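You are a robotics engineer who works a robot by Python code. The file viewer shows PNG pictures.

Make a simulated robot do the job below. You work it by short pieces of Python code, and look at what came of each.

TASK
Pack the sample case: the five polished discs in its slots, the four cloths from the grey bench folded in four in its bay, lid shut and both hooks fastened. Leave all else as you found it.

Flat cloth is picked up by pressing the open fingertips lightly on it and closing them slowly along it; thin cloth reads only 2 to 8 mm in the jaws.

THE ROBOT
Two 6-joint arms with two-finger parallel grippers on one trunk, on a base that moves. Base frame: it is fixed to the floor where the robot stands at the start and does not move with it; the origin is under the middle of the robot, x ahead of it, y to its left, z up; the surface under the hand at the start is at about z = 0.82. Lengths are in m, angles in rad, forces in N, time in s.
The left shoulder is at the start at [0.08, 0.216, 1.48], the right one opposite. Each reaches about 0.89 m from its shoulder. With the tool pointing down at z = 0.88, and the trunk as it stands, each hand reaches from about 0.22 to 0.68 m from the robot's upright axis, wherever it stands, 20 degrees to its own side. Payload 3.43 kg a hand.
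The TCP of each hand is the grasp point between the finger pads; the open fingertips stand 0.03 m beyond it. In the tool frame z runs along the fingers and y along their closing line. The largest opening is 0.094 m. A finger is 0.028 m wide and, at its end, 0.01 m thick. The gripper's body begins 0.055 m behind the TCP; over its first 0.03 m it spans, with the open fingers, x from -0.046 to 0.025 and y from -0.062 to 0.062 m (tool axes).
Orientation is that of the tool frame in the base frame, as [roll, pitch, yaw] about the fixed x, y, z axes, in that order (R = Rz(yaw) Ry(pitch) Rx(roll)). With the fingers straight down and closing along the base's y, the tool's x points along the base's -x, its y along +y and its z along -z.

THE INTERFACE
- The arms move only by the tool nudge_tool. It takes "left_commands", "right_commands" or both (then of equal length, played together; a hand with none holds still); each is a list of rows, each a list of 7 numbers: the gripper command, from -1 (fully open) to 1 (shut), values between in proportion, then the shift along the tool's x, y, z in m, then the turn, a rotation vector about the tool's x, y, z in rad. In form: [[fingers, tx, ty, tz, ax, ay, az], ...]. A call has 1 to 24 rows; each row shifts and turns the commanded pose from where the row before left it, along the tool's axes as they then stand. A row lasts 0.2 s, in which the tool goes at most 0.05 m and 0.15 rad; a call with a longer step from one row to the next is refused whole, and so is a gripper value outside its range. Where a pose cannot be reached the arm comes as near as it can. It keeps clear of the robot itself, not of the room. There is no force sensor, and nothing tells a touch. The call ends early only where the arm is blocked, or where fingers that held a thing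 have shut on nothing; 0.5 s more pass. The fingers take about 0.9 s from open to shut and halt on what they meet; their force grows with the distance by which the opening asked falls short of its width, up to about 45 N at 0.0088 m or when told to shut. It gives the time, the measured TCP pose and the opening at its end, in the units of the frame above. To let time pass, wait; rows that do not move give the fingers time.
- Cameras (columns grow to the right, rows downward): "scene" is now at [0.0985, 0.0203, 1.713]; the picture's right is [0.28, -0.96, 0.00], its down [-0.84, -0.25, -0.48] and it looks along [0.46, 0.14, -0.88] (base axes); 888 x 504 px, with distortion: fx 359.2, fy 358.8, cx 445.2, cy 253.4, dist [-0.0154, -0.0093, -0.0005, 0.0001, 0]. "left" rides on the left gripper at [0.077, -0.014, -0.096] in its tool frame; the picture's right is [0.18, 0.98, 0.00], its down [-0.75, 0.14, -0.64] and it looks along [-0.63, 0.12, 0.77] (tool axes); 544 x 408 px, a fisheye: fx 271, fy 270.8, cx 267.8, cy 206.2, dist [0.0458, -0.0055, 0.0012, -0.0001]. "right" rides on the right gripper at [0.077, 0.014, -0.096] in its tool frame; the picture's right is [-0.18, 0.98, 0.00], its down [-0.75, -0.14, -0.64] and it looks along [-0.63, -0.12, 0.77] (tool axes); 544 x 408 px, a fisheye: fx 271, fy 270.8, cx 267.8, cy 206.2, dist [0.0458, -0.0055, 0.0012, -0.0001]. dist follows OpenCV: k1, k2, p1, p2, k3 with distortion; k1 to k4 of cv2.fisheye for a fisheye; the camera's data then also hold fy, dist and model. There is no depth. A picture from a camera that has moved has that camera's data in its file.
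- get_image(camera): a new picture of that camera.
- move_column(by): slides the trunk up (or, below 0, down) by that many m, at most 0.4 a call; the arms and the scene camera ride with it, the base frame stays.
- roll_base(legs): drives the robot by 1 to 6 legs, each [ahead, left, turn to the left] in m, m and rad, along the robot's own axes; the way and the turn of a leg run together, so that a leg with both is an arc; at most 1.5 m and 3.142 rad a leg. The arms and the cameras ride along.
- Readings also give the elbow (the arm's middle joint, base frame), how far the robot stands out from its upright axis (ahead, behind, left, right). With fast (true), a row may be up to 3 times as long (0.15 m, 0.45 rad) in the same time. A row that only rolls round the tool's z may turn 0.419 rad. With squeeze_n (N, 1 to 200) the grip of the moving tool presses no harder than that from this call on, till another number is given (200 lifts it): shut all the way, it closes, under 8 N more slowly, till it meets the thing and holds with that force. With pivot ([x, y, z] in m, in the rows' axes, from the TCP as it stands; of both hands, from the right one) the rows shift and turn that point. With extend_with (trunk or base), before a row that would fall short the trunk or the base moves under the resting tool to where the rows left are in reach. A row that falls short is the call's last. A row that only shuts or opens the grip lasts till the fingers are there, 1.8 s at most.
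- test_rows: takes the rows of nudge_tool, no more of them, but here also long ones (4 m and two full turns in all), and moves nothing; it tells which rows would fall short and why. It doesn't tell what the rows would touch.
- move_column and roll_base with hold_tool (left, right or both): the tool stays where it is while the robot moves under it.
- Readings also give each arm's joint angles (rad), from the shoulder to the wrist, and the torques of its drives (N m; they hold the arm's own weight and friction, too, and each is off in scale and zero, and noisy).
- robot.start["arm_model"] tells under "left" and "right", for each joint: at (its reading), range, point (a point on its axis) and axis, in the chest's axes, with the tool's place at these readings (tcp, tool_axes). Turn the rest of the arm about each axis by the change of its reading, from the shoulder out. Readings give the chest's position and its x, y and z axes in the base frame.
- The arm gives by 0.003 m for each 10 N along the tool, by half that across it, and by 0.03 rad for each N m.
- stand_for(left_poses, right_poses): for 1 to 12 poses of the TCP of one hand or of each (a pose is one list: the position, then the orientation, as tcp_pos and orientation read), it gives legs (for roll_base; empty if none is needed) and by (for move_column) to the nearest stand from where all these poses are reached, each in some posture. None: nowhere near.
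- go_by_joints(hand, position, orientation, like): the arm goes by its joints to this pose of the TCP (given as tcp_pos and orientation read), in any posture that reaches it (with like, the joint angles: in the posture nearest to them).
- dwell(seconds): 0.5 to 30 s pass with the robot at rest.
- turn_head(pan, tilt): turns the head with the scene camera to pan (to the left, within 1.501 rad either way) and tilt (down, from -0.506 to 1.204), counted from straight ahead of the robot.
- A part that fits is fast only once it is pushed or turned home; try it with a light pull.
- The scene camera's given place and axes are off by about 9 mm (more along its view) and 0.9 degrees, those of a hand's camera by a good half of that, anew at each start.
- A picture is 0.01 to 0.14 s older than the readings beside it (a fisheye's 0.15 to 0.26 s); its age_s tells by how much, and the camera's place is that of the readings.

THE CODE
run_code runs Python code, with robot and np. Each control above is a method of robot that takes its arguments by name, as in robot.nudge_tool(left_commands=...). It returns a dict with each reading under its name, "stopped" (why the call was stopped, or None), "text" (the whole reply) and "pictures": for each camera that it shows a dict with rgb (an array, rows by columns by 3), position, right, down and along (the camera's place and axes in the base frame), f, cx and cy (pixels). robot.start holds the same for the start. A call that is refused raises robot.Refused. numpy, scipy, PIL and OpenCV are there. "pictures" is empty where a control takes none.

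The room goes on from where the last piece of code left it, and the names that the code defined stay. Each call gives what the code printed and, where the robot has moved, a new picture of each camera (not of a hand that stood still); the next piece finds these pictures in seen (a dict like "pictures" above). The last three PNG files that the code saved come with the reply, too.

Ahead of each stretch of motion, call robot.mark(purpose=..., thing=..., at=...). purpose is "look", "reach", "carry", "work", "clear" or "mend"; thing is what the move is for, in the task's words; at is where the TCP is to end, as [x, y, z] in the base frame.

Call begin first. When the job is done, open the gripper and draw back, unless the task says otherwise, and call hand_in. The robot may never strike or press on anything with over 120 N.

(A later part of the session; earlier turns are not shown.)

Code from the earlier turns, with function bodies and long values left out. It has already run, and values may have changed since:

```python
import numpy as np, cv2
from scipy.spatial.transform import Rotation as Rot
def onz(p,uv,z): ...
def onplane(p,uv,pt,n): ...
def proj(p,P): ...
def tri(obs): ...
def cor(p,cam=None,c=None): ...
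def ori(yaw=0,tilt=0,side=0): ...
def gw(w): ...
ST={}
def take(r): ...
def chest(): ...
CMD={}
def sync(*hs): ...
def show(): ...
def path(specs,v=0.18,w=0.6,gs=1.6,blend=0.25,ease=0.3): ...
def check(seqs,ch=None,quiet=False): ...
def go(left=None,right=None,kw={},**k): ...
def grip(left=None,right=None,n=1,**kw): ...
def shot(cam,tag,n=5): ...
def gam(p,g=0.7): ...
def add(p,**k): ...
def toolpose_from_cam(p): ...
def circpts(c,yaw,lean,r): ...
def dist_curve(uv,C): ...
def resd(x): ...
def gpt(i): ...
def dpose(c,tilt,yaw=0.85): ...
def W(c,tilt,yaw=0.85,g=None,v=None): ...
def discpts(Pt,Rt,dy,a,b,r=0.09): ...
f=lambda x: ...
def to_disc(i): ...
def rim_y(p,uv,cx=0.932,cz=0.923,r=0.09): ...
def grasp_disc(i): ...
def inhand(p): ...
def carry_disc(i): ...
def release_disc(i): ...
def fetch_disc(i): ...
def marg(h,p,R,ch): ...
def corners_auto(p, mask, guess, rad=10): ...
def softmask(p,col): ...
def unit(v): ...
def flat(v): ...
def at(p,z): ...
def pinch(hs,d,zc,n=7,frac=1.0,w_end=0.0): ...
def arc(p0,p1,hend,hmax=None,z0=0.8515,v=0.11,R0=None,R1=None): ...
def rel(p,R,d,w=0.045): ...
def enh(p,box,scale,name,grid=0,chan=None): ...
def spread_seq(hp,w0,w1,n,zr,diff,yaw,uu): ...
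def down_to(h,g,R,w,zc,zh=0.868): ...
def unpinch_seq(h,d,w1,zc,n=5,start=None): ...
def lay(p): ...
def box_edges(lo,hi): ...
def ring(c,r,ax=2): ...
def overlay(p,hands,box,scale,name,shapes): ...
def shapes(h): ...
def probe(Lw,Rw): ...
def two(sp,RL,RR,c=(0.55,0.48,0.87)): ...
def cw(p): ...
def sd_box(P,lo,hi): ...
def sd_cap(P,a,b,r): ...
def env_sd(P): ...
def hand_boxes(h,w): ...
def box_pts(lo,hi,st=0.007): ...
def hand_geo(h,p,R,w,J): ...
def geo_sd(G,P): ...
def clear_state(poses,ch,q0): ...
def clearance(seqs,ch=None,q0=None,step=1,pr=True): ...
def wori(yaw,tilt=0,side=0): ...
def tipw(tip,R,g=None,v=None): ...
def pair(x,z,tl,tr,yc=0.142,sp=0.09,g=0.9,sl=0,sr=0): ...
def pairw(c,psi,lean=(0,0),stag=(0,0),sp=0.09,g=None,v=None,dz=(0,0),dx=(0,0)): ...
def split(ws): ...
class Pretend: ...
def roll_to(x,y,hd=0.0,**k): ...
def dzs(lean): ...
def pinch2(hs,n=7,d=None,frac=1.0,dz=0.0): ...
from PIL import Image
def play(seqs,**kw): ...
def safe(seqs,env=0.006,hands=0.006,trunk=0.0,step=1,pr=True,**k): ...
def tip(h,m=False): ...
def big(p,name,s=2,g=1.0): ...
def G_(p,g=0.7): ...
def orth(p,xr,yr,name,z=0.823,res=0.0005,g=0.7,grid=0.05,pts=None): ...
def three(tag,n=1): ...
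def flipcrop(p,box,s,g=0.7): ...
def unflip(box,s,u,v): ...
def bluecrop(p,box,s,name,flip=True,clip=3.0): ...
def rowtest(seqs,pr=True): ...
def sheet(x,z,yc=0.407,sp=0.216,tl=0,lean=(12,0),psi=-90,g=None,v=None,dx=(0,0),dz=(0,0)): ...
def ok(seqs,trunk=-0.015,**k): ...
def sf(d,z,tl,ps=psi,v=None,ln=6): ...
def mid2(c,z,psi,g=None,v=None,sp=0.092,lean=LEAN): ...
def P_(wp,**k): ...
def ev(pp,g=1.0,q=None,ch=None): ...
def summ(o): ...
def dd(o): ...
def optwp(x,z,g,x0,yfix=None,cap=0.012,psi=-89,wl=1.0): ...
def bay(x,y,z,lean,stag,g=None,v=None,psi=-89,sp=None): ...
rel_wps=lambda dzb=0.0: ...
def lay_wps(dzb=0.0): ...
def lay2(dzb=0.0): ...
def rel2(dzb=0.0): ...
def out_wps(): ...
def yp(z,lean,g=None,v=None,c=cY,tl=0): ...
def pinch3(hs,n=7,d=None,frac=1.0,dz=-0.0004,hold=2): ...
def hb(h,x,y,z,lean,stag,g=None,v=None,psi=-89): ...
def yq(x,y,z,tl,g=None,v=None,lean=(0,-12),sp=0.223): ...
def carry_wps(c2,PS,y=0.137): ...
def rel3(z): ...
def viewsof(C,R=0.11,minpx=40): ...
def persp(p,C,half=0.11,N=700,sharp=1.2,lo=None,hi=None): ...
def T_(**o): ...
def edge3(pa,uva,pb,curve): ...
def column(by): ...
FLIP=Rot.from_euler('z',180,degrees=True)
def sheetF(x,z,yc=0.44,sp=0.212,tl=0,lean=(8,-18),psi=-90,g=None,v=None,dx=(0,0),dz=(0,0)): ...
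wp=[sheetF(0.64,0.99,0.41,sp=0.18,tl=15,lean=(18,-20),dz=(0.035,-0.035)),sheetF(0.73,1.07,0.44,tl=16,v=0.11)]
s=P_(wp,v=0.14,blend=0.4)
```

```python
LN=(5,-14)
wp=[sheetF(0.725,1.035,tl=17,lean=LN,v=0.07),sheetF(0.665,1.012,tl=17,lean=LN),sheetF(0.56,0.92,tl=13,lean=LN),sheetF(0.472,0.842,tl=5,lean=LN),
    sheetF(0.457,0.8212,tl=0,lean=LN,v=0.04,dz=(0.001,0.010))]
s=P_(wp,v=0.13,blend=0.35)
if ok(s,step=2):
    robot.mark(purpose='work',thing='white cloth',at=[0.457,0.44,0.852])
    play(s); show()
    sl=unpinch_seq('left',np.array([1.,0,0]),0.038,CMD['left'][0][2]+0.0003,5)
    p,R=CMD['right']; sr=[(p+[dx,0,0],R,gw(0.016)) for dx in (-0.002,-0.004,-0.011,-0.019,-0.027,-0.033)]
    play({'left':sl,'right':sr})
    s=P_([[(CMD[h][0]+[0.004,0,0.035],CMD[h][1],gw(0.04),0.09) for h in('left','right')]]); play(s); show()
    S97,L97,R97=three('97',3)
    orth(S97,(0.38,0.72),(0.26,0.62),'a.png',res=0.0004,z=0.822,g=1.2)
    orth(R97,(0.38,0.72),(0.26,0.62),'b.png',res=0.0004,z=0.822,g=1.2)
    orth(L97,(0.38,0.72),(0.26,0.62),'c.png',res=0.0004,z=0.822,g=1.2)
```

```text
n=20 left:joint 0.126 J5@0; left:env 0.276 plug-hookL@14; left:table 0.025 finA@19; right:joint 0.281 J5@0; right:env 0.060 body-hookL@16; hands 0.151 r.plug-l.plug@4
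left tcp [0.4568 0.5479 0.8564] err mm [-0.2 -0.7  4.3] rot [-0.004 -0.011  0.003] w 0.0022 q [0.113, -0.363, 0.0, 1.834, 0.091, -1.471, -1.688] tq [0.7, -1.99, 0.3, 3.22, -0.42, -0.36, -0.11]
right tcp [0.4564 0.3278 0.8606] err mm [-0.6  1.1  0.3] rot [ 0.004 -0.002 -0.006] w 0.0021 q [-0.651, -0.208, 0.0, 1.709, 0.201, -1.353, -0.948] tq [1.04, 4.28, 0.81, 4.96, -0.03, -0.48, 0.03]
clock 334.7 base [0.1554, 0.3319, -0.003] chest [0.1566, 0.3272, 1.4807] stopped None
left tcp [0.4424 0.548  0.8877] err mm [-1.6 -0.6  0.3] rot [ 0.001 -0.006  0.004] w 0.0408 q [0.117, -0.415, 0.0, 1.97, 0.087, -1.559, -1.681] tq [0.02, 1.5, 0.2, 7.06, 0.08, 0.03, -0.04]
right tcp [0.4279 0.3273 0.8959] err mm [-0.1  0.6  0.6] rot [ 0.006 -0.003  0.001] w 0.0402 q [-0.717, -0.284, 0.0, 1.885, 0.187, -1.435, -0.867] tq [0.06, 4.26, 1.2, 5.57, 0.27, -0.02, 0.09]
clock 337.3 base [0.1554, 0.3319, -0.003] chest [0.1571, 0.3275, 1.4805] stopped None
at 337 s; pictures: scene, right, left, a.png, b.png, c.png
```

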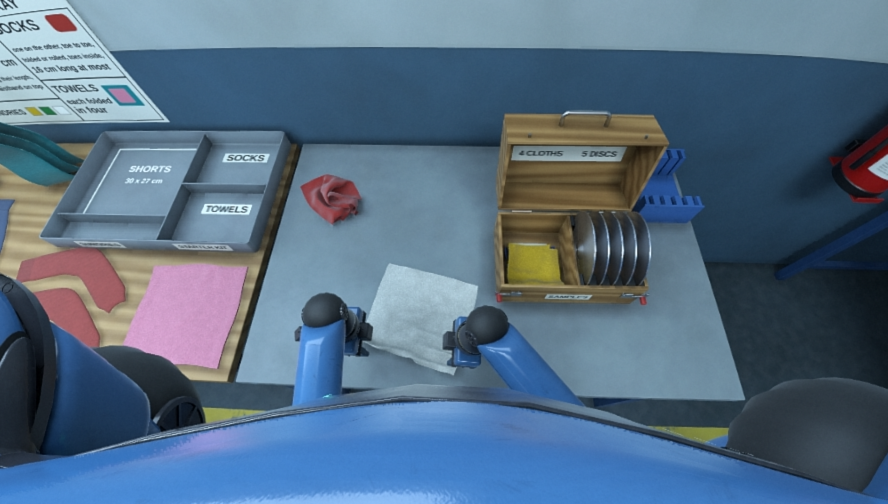

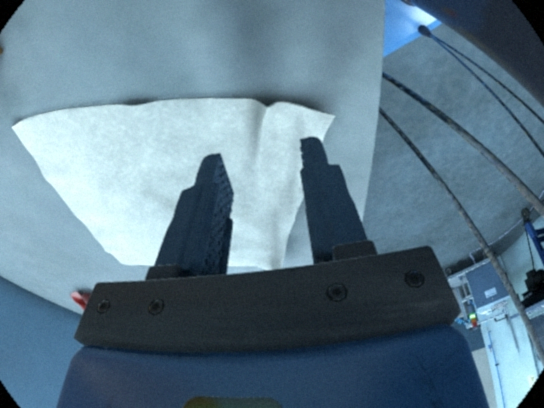

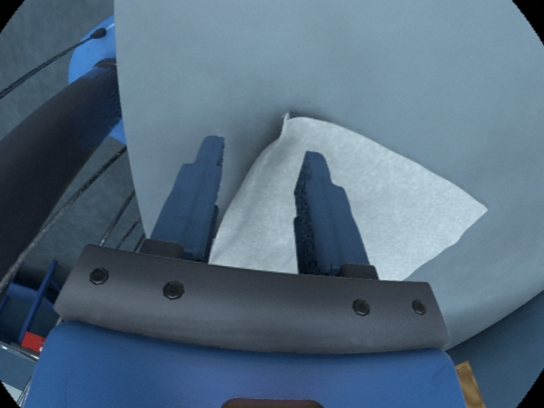

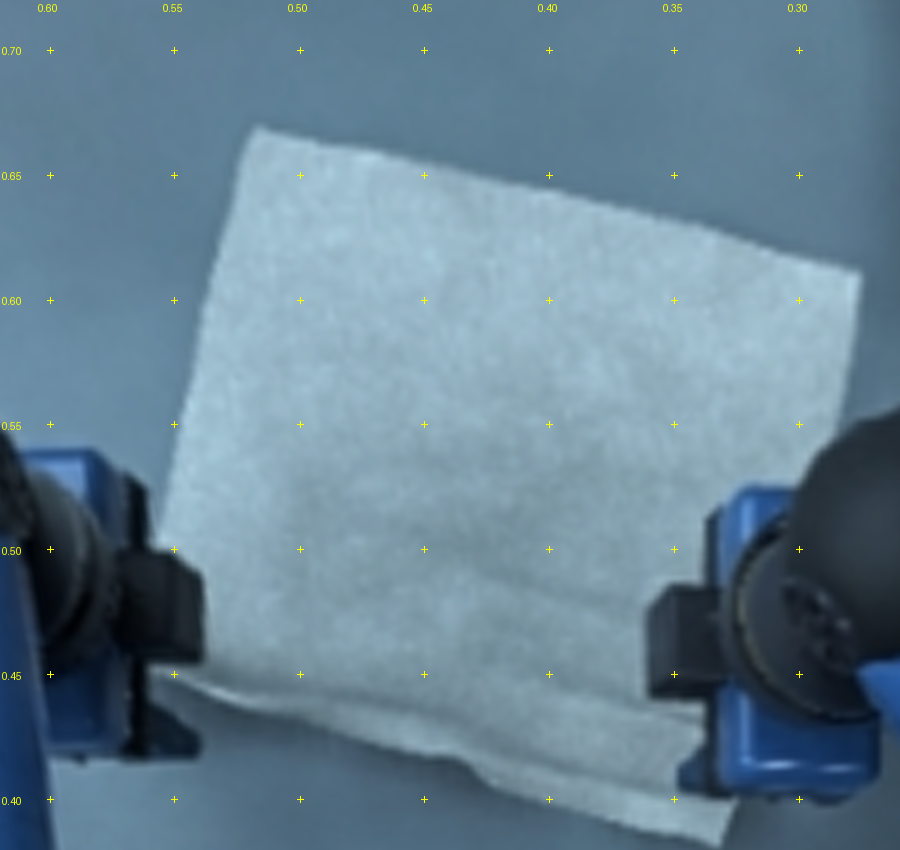

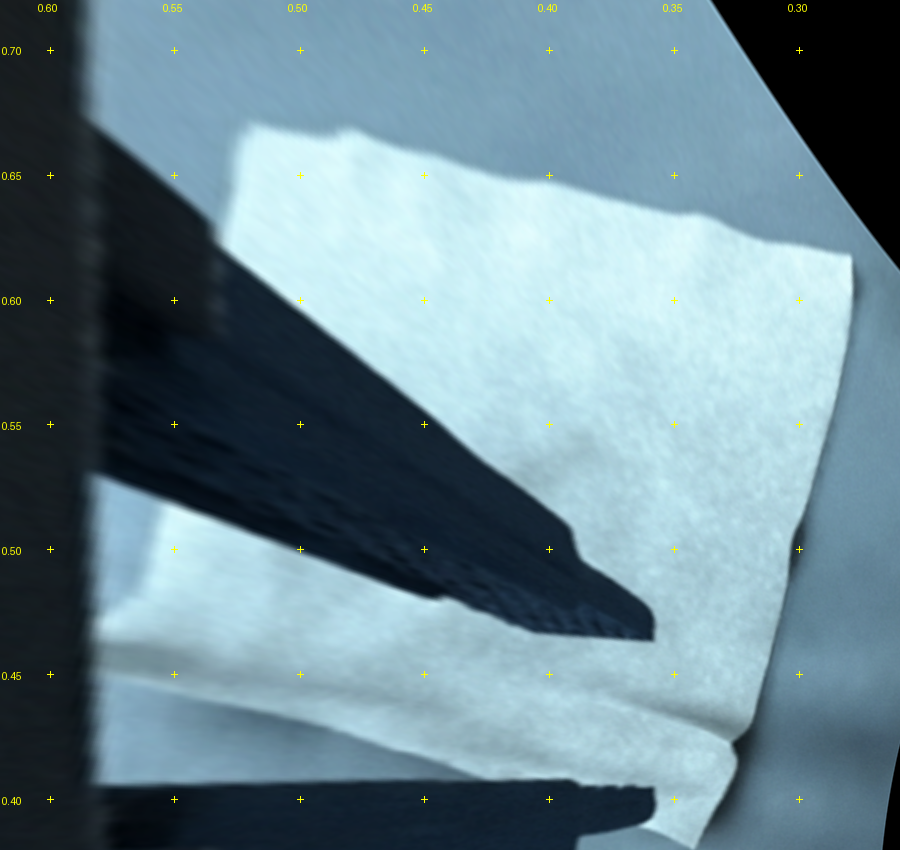

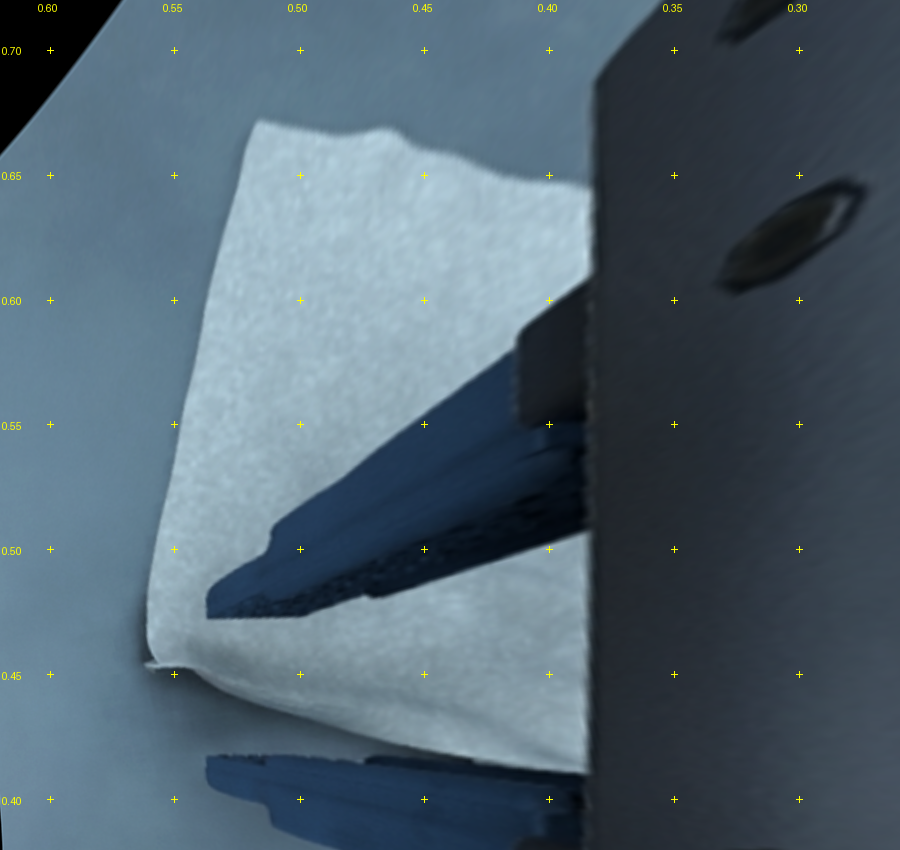

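```python
gl_=np.array([0.5474,0.530]); gr_=np.array([0.4985,0.325]); cW=(gl_+gr_)/2; d_=gr_-gl_; PW=np.degrees(np.arctan2(d_[1],d_[0])); SPW=np.linalg.norm(d_); print(cW,PW,SPW)
LW=(0,-5)
def wq(z,g=None,v=None): return sheetF(cW[0],z,cW[1],sp=SPW,lean=LW,psi=PW,g=g,v=v,dz=dzs(LW))
s=P_([wq(0.85,gw(0.046)),wq(0.8275,v=0.06),wq(0.8199,v=0.025)],v=0.15)
if ok(s):
    robot.mark(purpose='reach',thing='white cloth',at=[float(cW[0]),float(cW[1]),0.85])
    play(s); show(); S98,L98,R98=three('98',1)
    Image.fromarray(np.hstack([L98['rgb'],R98['rgb']])).resize((1632,612)).save('a.png')
```

```text
[0.523  0.4275] -103.41642609197417 0.2107515361747098
n=9 left:joint 0.417 J5@3; left:env 0.241 plug-hookL@8; left:table 0.024 finA@8; right:joint 0.495 J5@3; right:env 0.042 body-hookL@8; right:table 0.024 finA@8; hands 0.127 r.plug-l.plug@8
left tcp [0.546  0.5295 0.8519] err mm [-1.4 -0.5  2. ] rot [ 0.003 -0.004  0.002] w 0.0449 q [-0.04, -0.119, 0.0, 1.618, -0.003, -1.494, -1.759] tq [-0.15, 6.52, 0.12, 6.07, -0.01, 0.19, -0.05]
right tcp [0.4974 0.3232 0.8527] err mm [-0.5  0.7  1.8] rot [-0.001 -0.001 -0.003] w 0.0453 q [-0.653, -0.079, 0.0, 1.578, 0.054, -1.431, -0.693] tq [-0.84, 6.64, 0.86, 4.24, 0.01, -0.02, 0.13]
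clock 339.3 base [0.1554, 0.3319, -0.003] chest [0.1565, 0.3272, 1.4807] stopped None
at 339 s; pictures: scene, right, left, a.png
```

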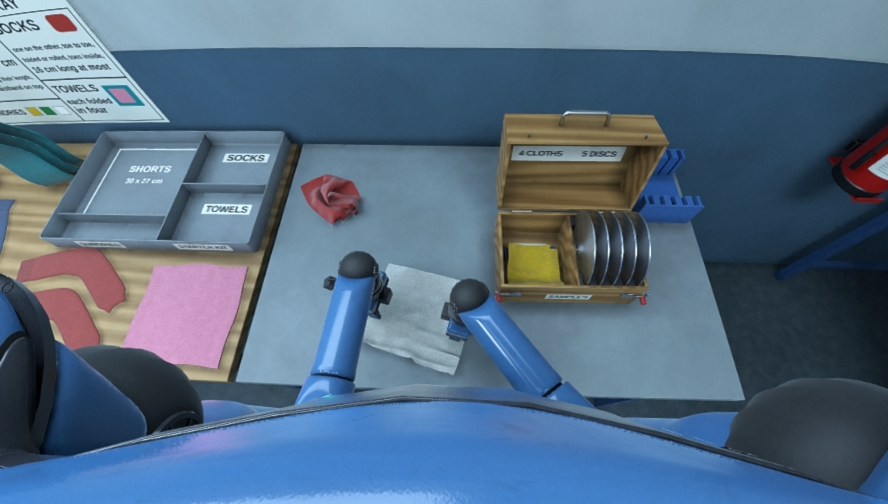

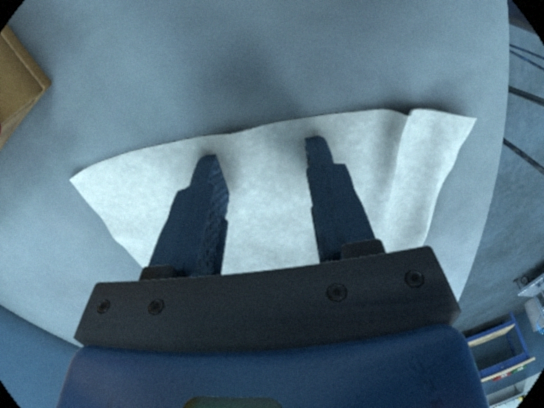

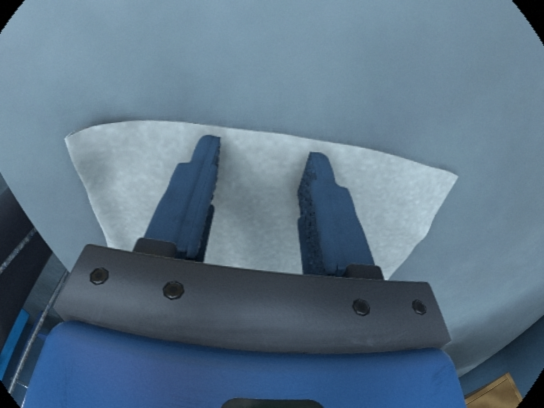

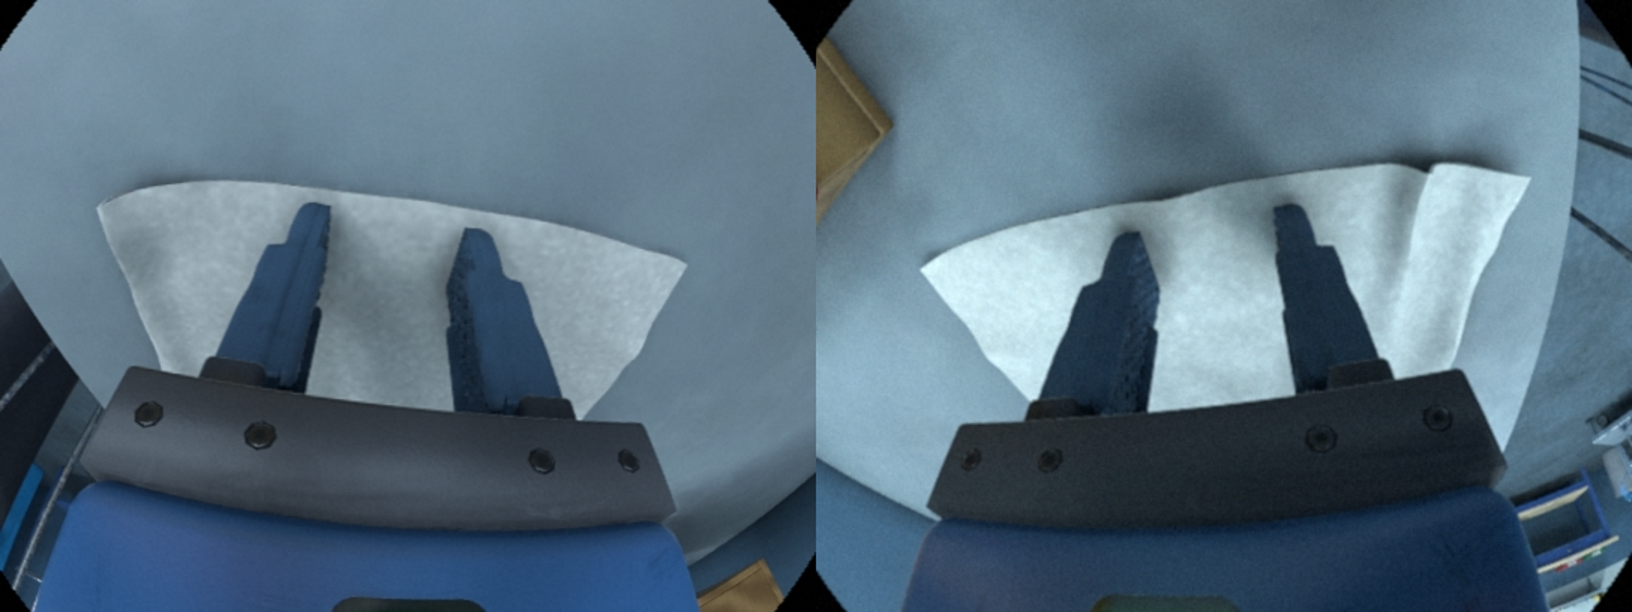

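```python
robot.mark(purpose='work',thing='white cloth',at=[0.65,0.42,0.98])
pinch3(['left','right'],5,hold=1); print(ST['left_width'],ST['right_width'])
def wf(x,z,tl,y=0.42,g=None,v=None,psi=-90): return sheetF(x,z,y,sp=SPW-0.001,tl=tl,lean=LW,psi=psi,g=g,v=v)
s=P_([wq(0.87,v=0.07),wf(0.58,0.94,6,0.425,psi=-97),wf(0.665,0.955,11,v=0.11)],v=0.13,blend=0.35)
if min(ST['left_width'],ST['right_width'])>0.0012 and ok(s,step=2):
    play(s); show(); S99,L99,R99=three('99',1)
    Image.fromarray(np.hstack([L99['rgb'],R99['rgb']])).resize((1904,714)).save('a.png'); bluecrop(S99,(340,210,500,330),6,'b.png',False,0.8)
```

```text
0.0022 0.0022
n=14 left:joint 0.254 J5@8; left:env 0.241 plug-hookL@0; left:table 0.027 finA@0; right:joint 0.297 J5@8; right:env 0.042 body-hookL@0; right:table 0.027 finA@0; hands 0.125 r.plug-l.plug@10
left tcp [0.6577 0.5246 0.9846] err mm [-1.6 -0.3  0.2] rot [ 0.002 -0.004  0.003] w 0.0022 q [-0.044, 0.084, 0.0, 1.803, -0.012, -1.691, -1.522] tq [0.2, 10.92, 0.06, 7.9, -0.05, 0.26, -0.04]
right tcp [0.6588 0.3135 0.9849] err mm [-0.5  1.   0.6] rot [ 0.001  0.001 -0.001] w 0.0022 q [-0.452, 0.206, 0.0, 1.644, -0.002, -1.641, -1.131] tq [0.13, 13.2, 0.85, 5.5, 0.05, 0.24, -0.02]
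clock 346.5 base [0.1554, 0.3319, -0.003] chest [0.1569, 0.3276, 1.4805] stopped None
at 347 s; pictures: scene, right, left, a.png, b.png
```

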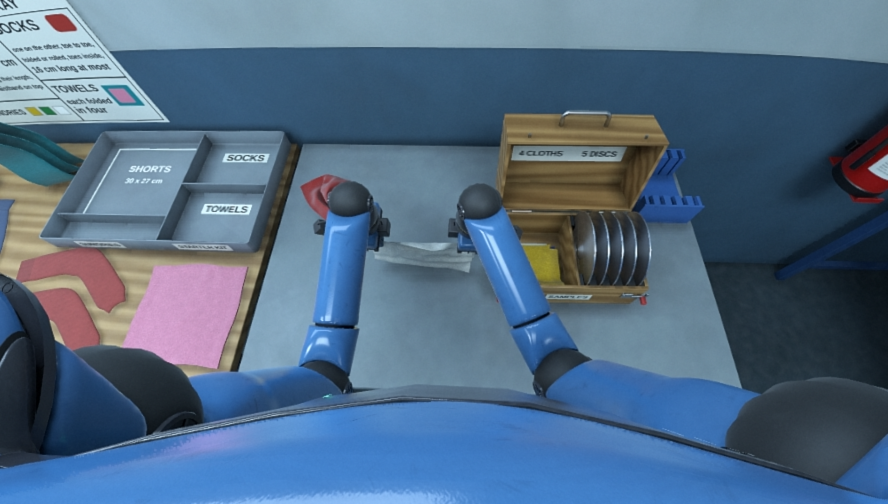

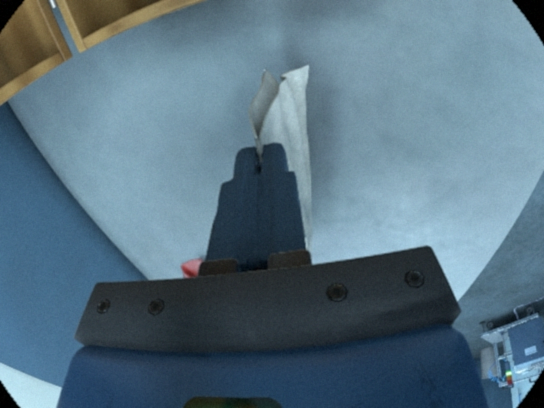

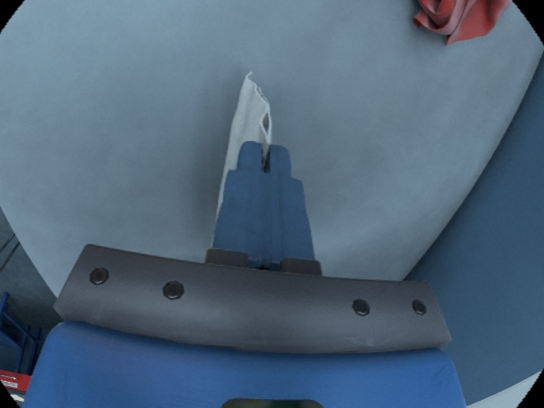

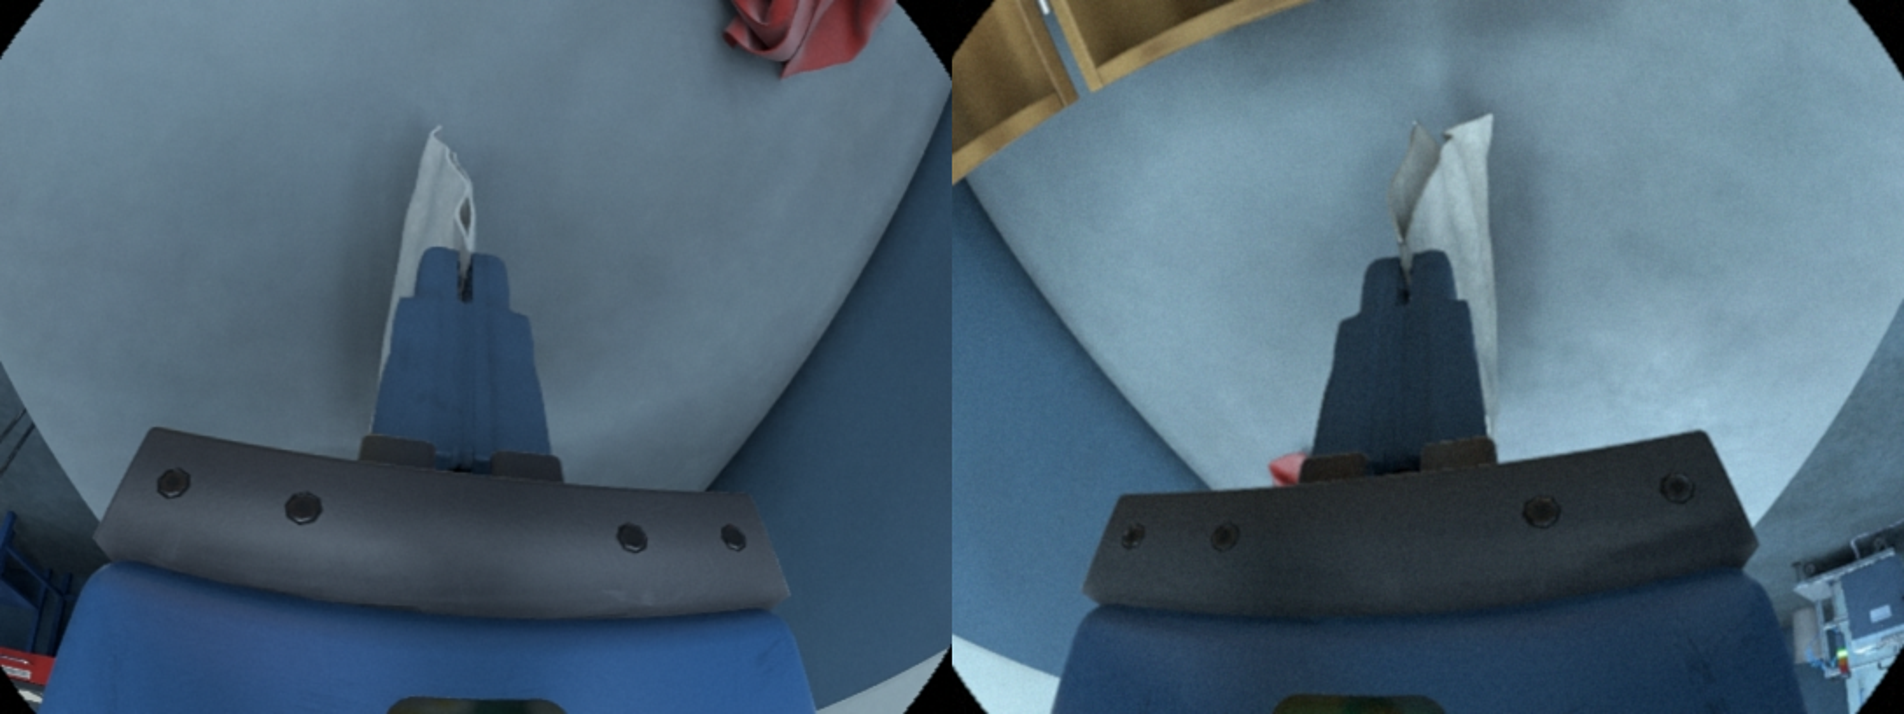

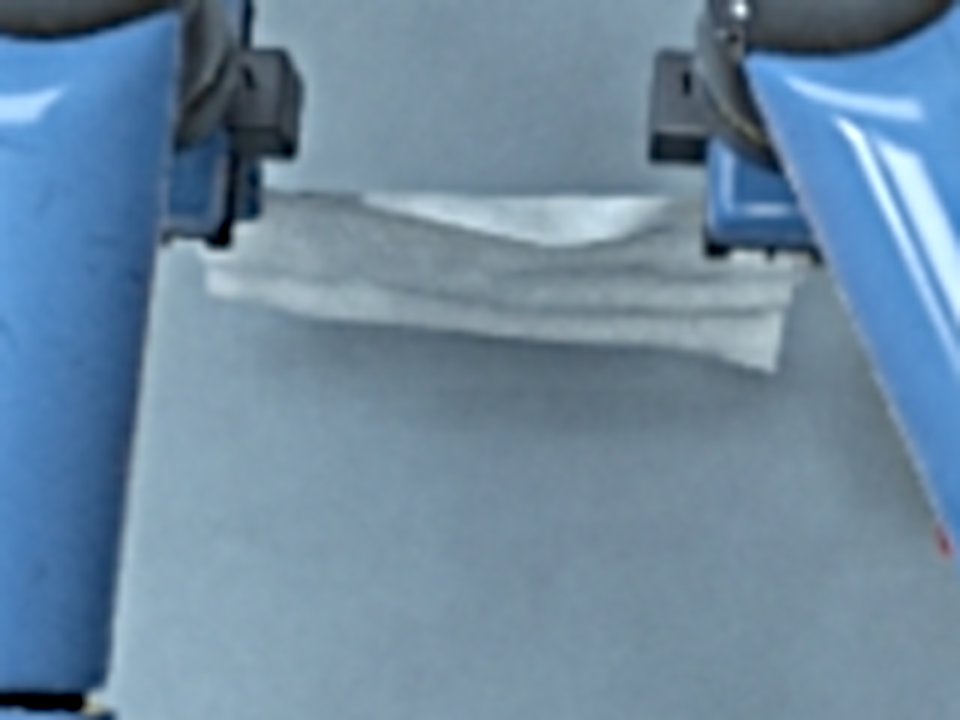

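```python
print(tri([(cor(S99),(374.2,258.3)),(cor(L99),(251,71.5))])); print(tri([(cor(S99),(469.2,271.7)),(cor(R99),(308,64.6))]))
print(tip('left',1),tip('right',1))
print(onplane(cor(L99),(259.5,86.5),np.array([0,0.545,0]),np.array([0,1.,0])) if False else '')
for p,uv,y in((L99,(259.5,86.5),0.545),(R99,(264,68.6),0.295)):
    o=cor(p)['position']; d=onz(cor(p),uv,0.82)[0]-o; print(o+d*(y-o[1])/d[1])
```

```text
(array([0.6671, 0.5519, 0.8533]), [array([ 0.2, -0.3]), array([-0.9, -0.8])])
(array([0.6444, 0.2994, 0.8367]), [array([-0.3, -0.3]), array([ 0.7, -1. ])])
[0.6635 0.5247 0.9552] [0.6645 0.3161 0.9556]

[0.6726 0.545  0.8738]
[0.6794 0.295  0.8517]
at 347 s; pictures: none, as the robot has not moved
```

```python
wp=[wf(0.665,0.928,12,v=0.06),wf(0.59,0.912,15,v=0.09),wf(0.52,0.848,20,v=0.09),wf(0.492,0.831,22,v=0.06)]
s=P_(wp,v=0.1,blend=0.3)
if ok(s,step=2):
    play(s); S100,L100,R100=three('100',1)
    wp=[wf(0.488,0.831,22,g=gw(0.016),v=0.012),wf(0.461,0.834,20,v=0.05),wf(0.456,0.865,16,v=0.1)]
    s=P_(wp,v=0.1,w=0.6,blend=0.2)
    Image.fromarray(np.hstack([L100['rgb'],R100['rgb']])).resize((1904,714)).save('a.png')
    orth(S100,(0.40,0.72),(0.24,0.60),'b.png',res=0.0004,z=0.822,g=1.2); show()
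```

```text
n=17 left:joint 0.329 J5@0; left:env 0.244 plug-hookL@12; left:table 0.026 finB@16; right:joint 0.383 J5@0; right:env 0.055 body-hookL@14; right:table 0.025 finA@16; hands 0.126 r.plug-l.plug@16
left tcp [0.4793 0.5249 0.859 ] err mm [-1.5  0.   0.2] rot [-0.     0.001  0.   ] w 0.0022 q [-0.105, -0.496, 0.0, 1.881, -0.049, -1.007, -1.443] tq [-0.26, -0.17, 0.12, 7.78, -0.15, 0.54, -0.02]
right tcp [0.4801 0.3136 0.859 ] err mm [-0.7  1.1  0.3] rot [0.004 0.002 0.004] w 0.0022 q [-0.834, -0.276, 0.0, 1.731, -0.236, -1.134, -0.696] tq [-0.08, 3.67, 0.46, 6.08, -0.21, 0.22, 0.04]
clock 350.9 base [0.1554, 0.3319, -0.003] chest [0.1573, 0.3276, 1.4805] stopped None
at 351 s; pictures: scene, right, left, a.png, b.png
```

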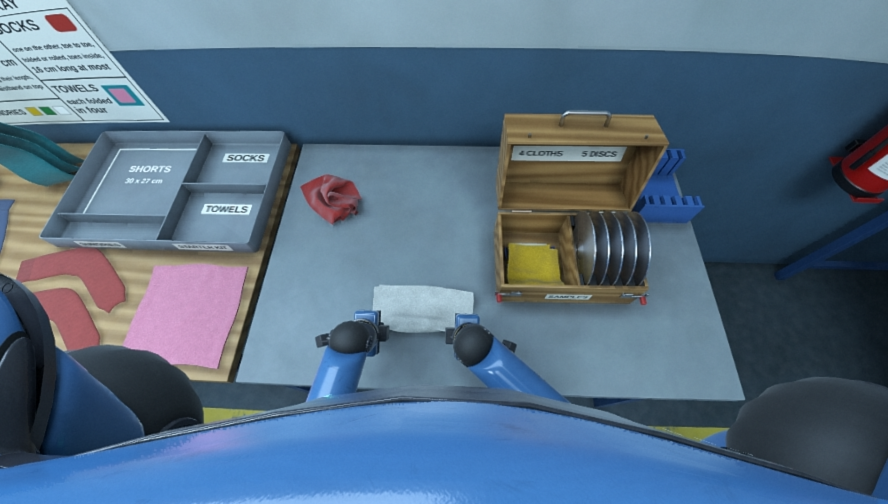

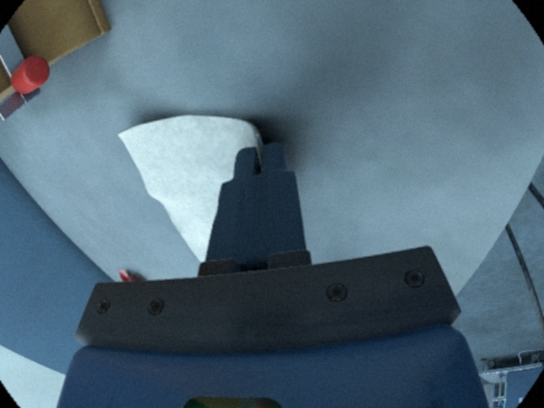

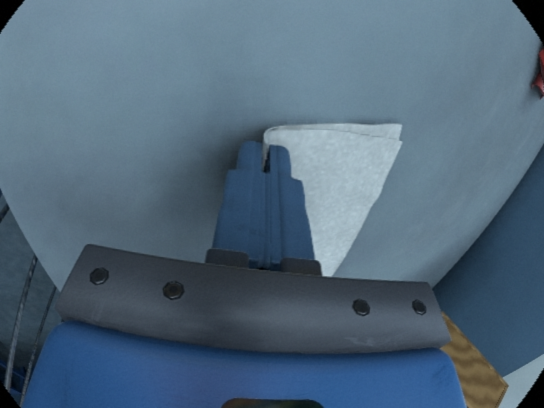

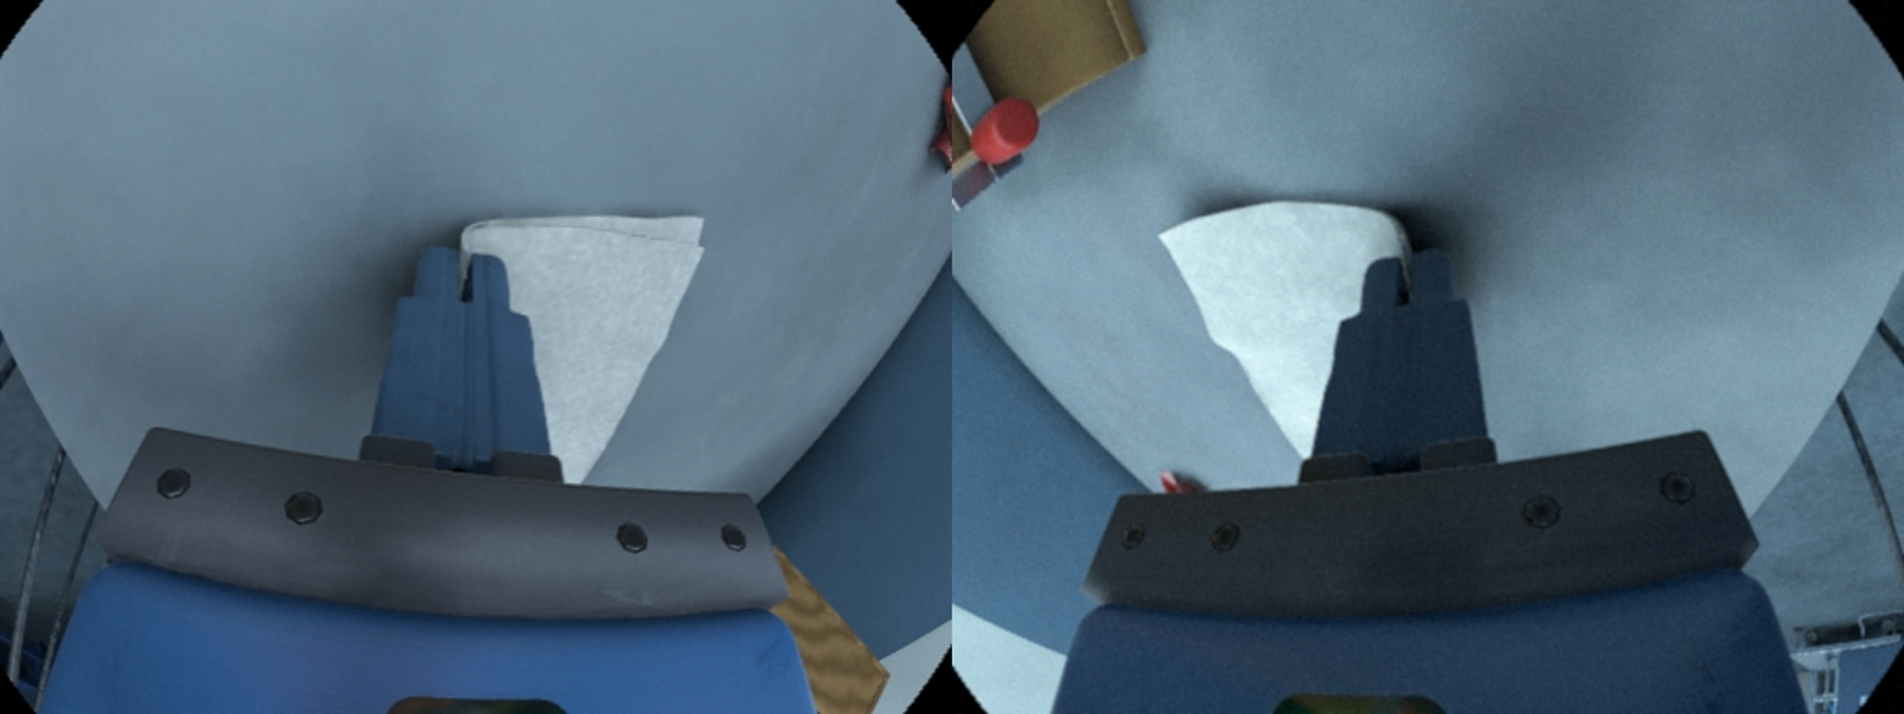

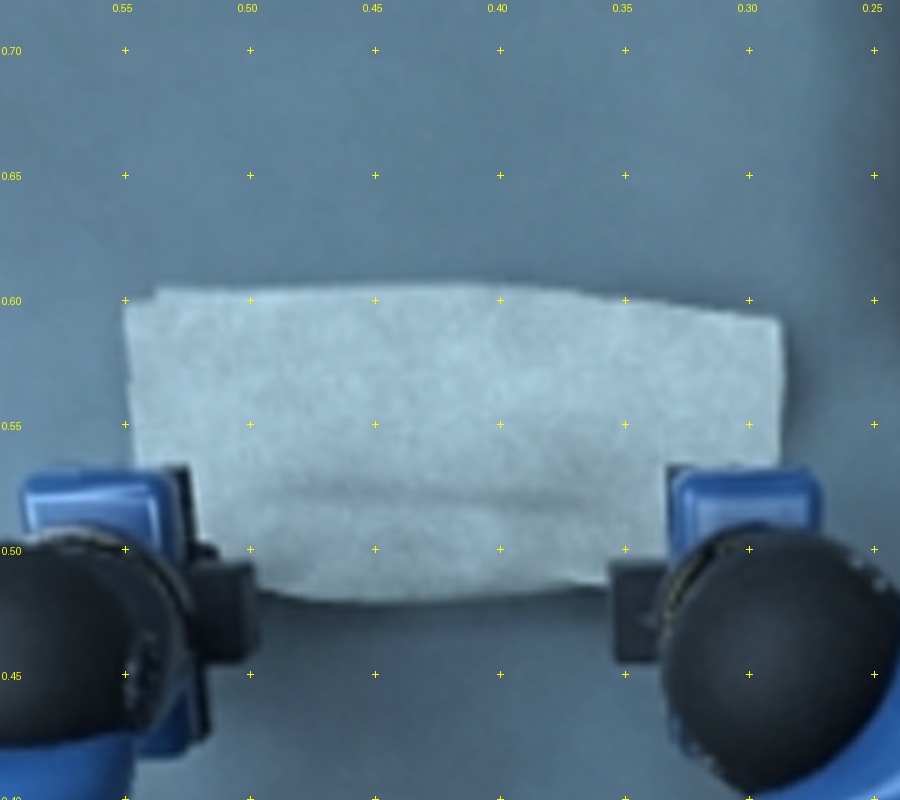

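```python
R100=shot('right','R100',8); S100=shot('scene','S100',6)
a,_=persp(R100,np.array([0.55,0.295,0.825]),0.07,1000,1.0); Image.fromarray(a).save('a.png')
a,_=persp(S100,np.array([0.55,0.35,0.825]),0.09,800,1.5); Image.fromarray(a).save('b.png')
print(tri([(cor(S100),proj(cor(S100),np.array([[0.592,0.288,0.822]]))[0]),(cor(R100),(118.5,134.5))]))
print(cor(R100)['position'])
```

```text
(array([0.5847, 0.2896, 0.8396]), [array([-0.3,  0.2]), array([-1. , -0.7])])
[0.4324 0.2312 0.9328]
at 351 s; pictures: a.png, b.png
```

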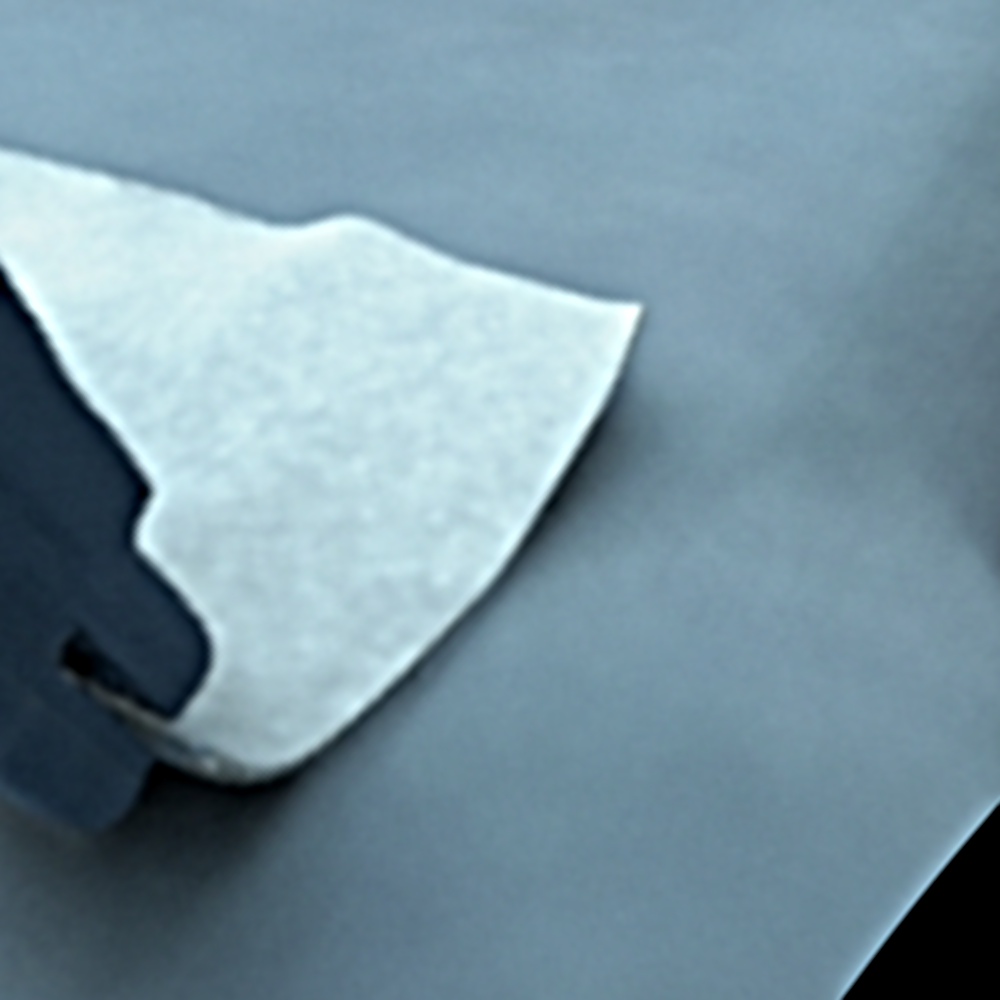

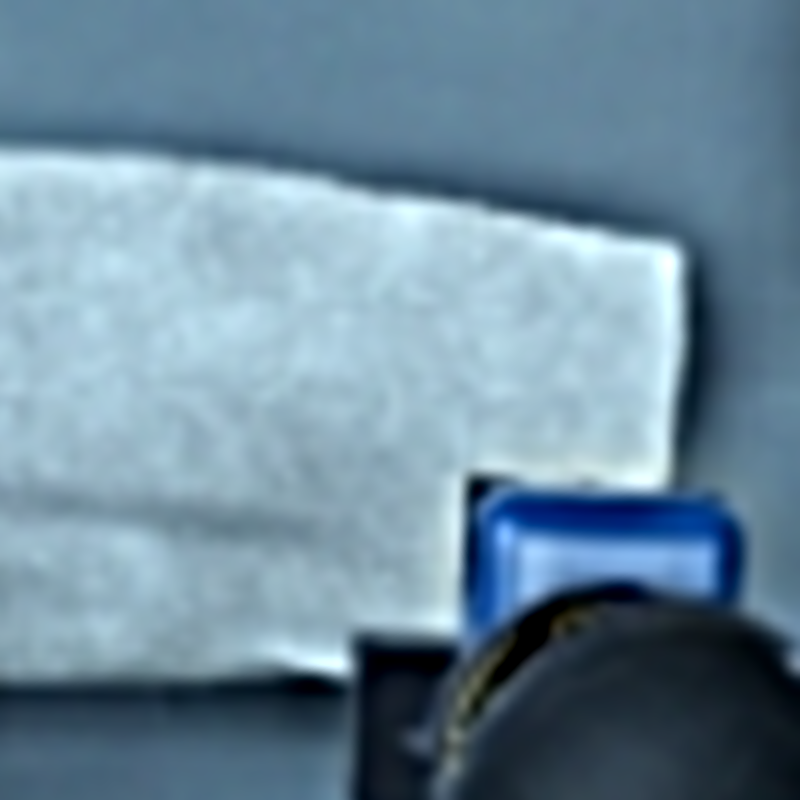

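```python
YW=0.43
wp=[wf(0.485,0.89,18,v=0.1),wf(0.46,0.955,17,YW,v=0.1),wf(0.46,0.928,14,YW,v=0.05),wf(0.525,0.912,4,YW,v=0.08),wf(0.585,0.85,-12,YW,v=0.09),wf(0.61,0.831,-20,YW,v=0.06)]
s=P_(wp,v=0.1,blend=0.3)
if ok(s,step=2):
    robot.mark(purpose='mend',thing='white cloth',at=[0.62,YW,0.86])
    play(s); S101,L101,R101=three('101',2)
    Image.fromarray(np.hstack([L101['rgb'],R101['rgb']])).resize((1904,714)).save('a.png')
    orth(S101,(0.40,0.72),(0.24,0.60),'b.png',res=0.0004,z=0.822,g=1.2); show()
```

```text
n=24 left:joint 0.247 J5@18; left:env 0.243 cam-tray@23; left:table 0.027 finA@23; left:trunk 0.047 fore@6; right:joint 0.330 J5@16; right:env 0.013 cam-leftwall@23; right:table 0.026 finB@23; right:trunk 0.040 fore@6; hands 0.126 r.plug-l.plug@23
left tcp [0.6184 0.5356 0.859 ] err mm [-1.9  0.7 -0.2] rot [ 0.002 -0.003  0.005] w 0.0022 q [-0.01, 0.305, 0.0, 1.082, 0.005, -1.733, -1.55] tq [0.62, 14.59, 0.14, 6.51, 0.08, -0.27, -0.09]
right tcp [0.6196 0.3229 0.8597] err mm [-0.6  0.4  0.6] rot [ 0.002 -0.003  0.003] w 0.0022 q [-0.408, 0.469, 0.0, 0.824, 0.216, -1.581, -1.185] tq [-0.29, 15.67, 0.92, 4.85, 0.23, -0.62, 0.2]
clock 356.1 base [0.1554, 0.3319, -0.003] chest [0.157, 0.3274, 1.4805] stopped None
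at 356 s; pictures: scene, right, left, a.png, b.png
```

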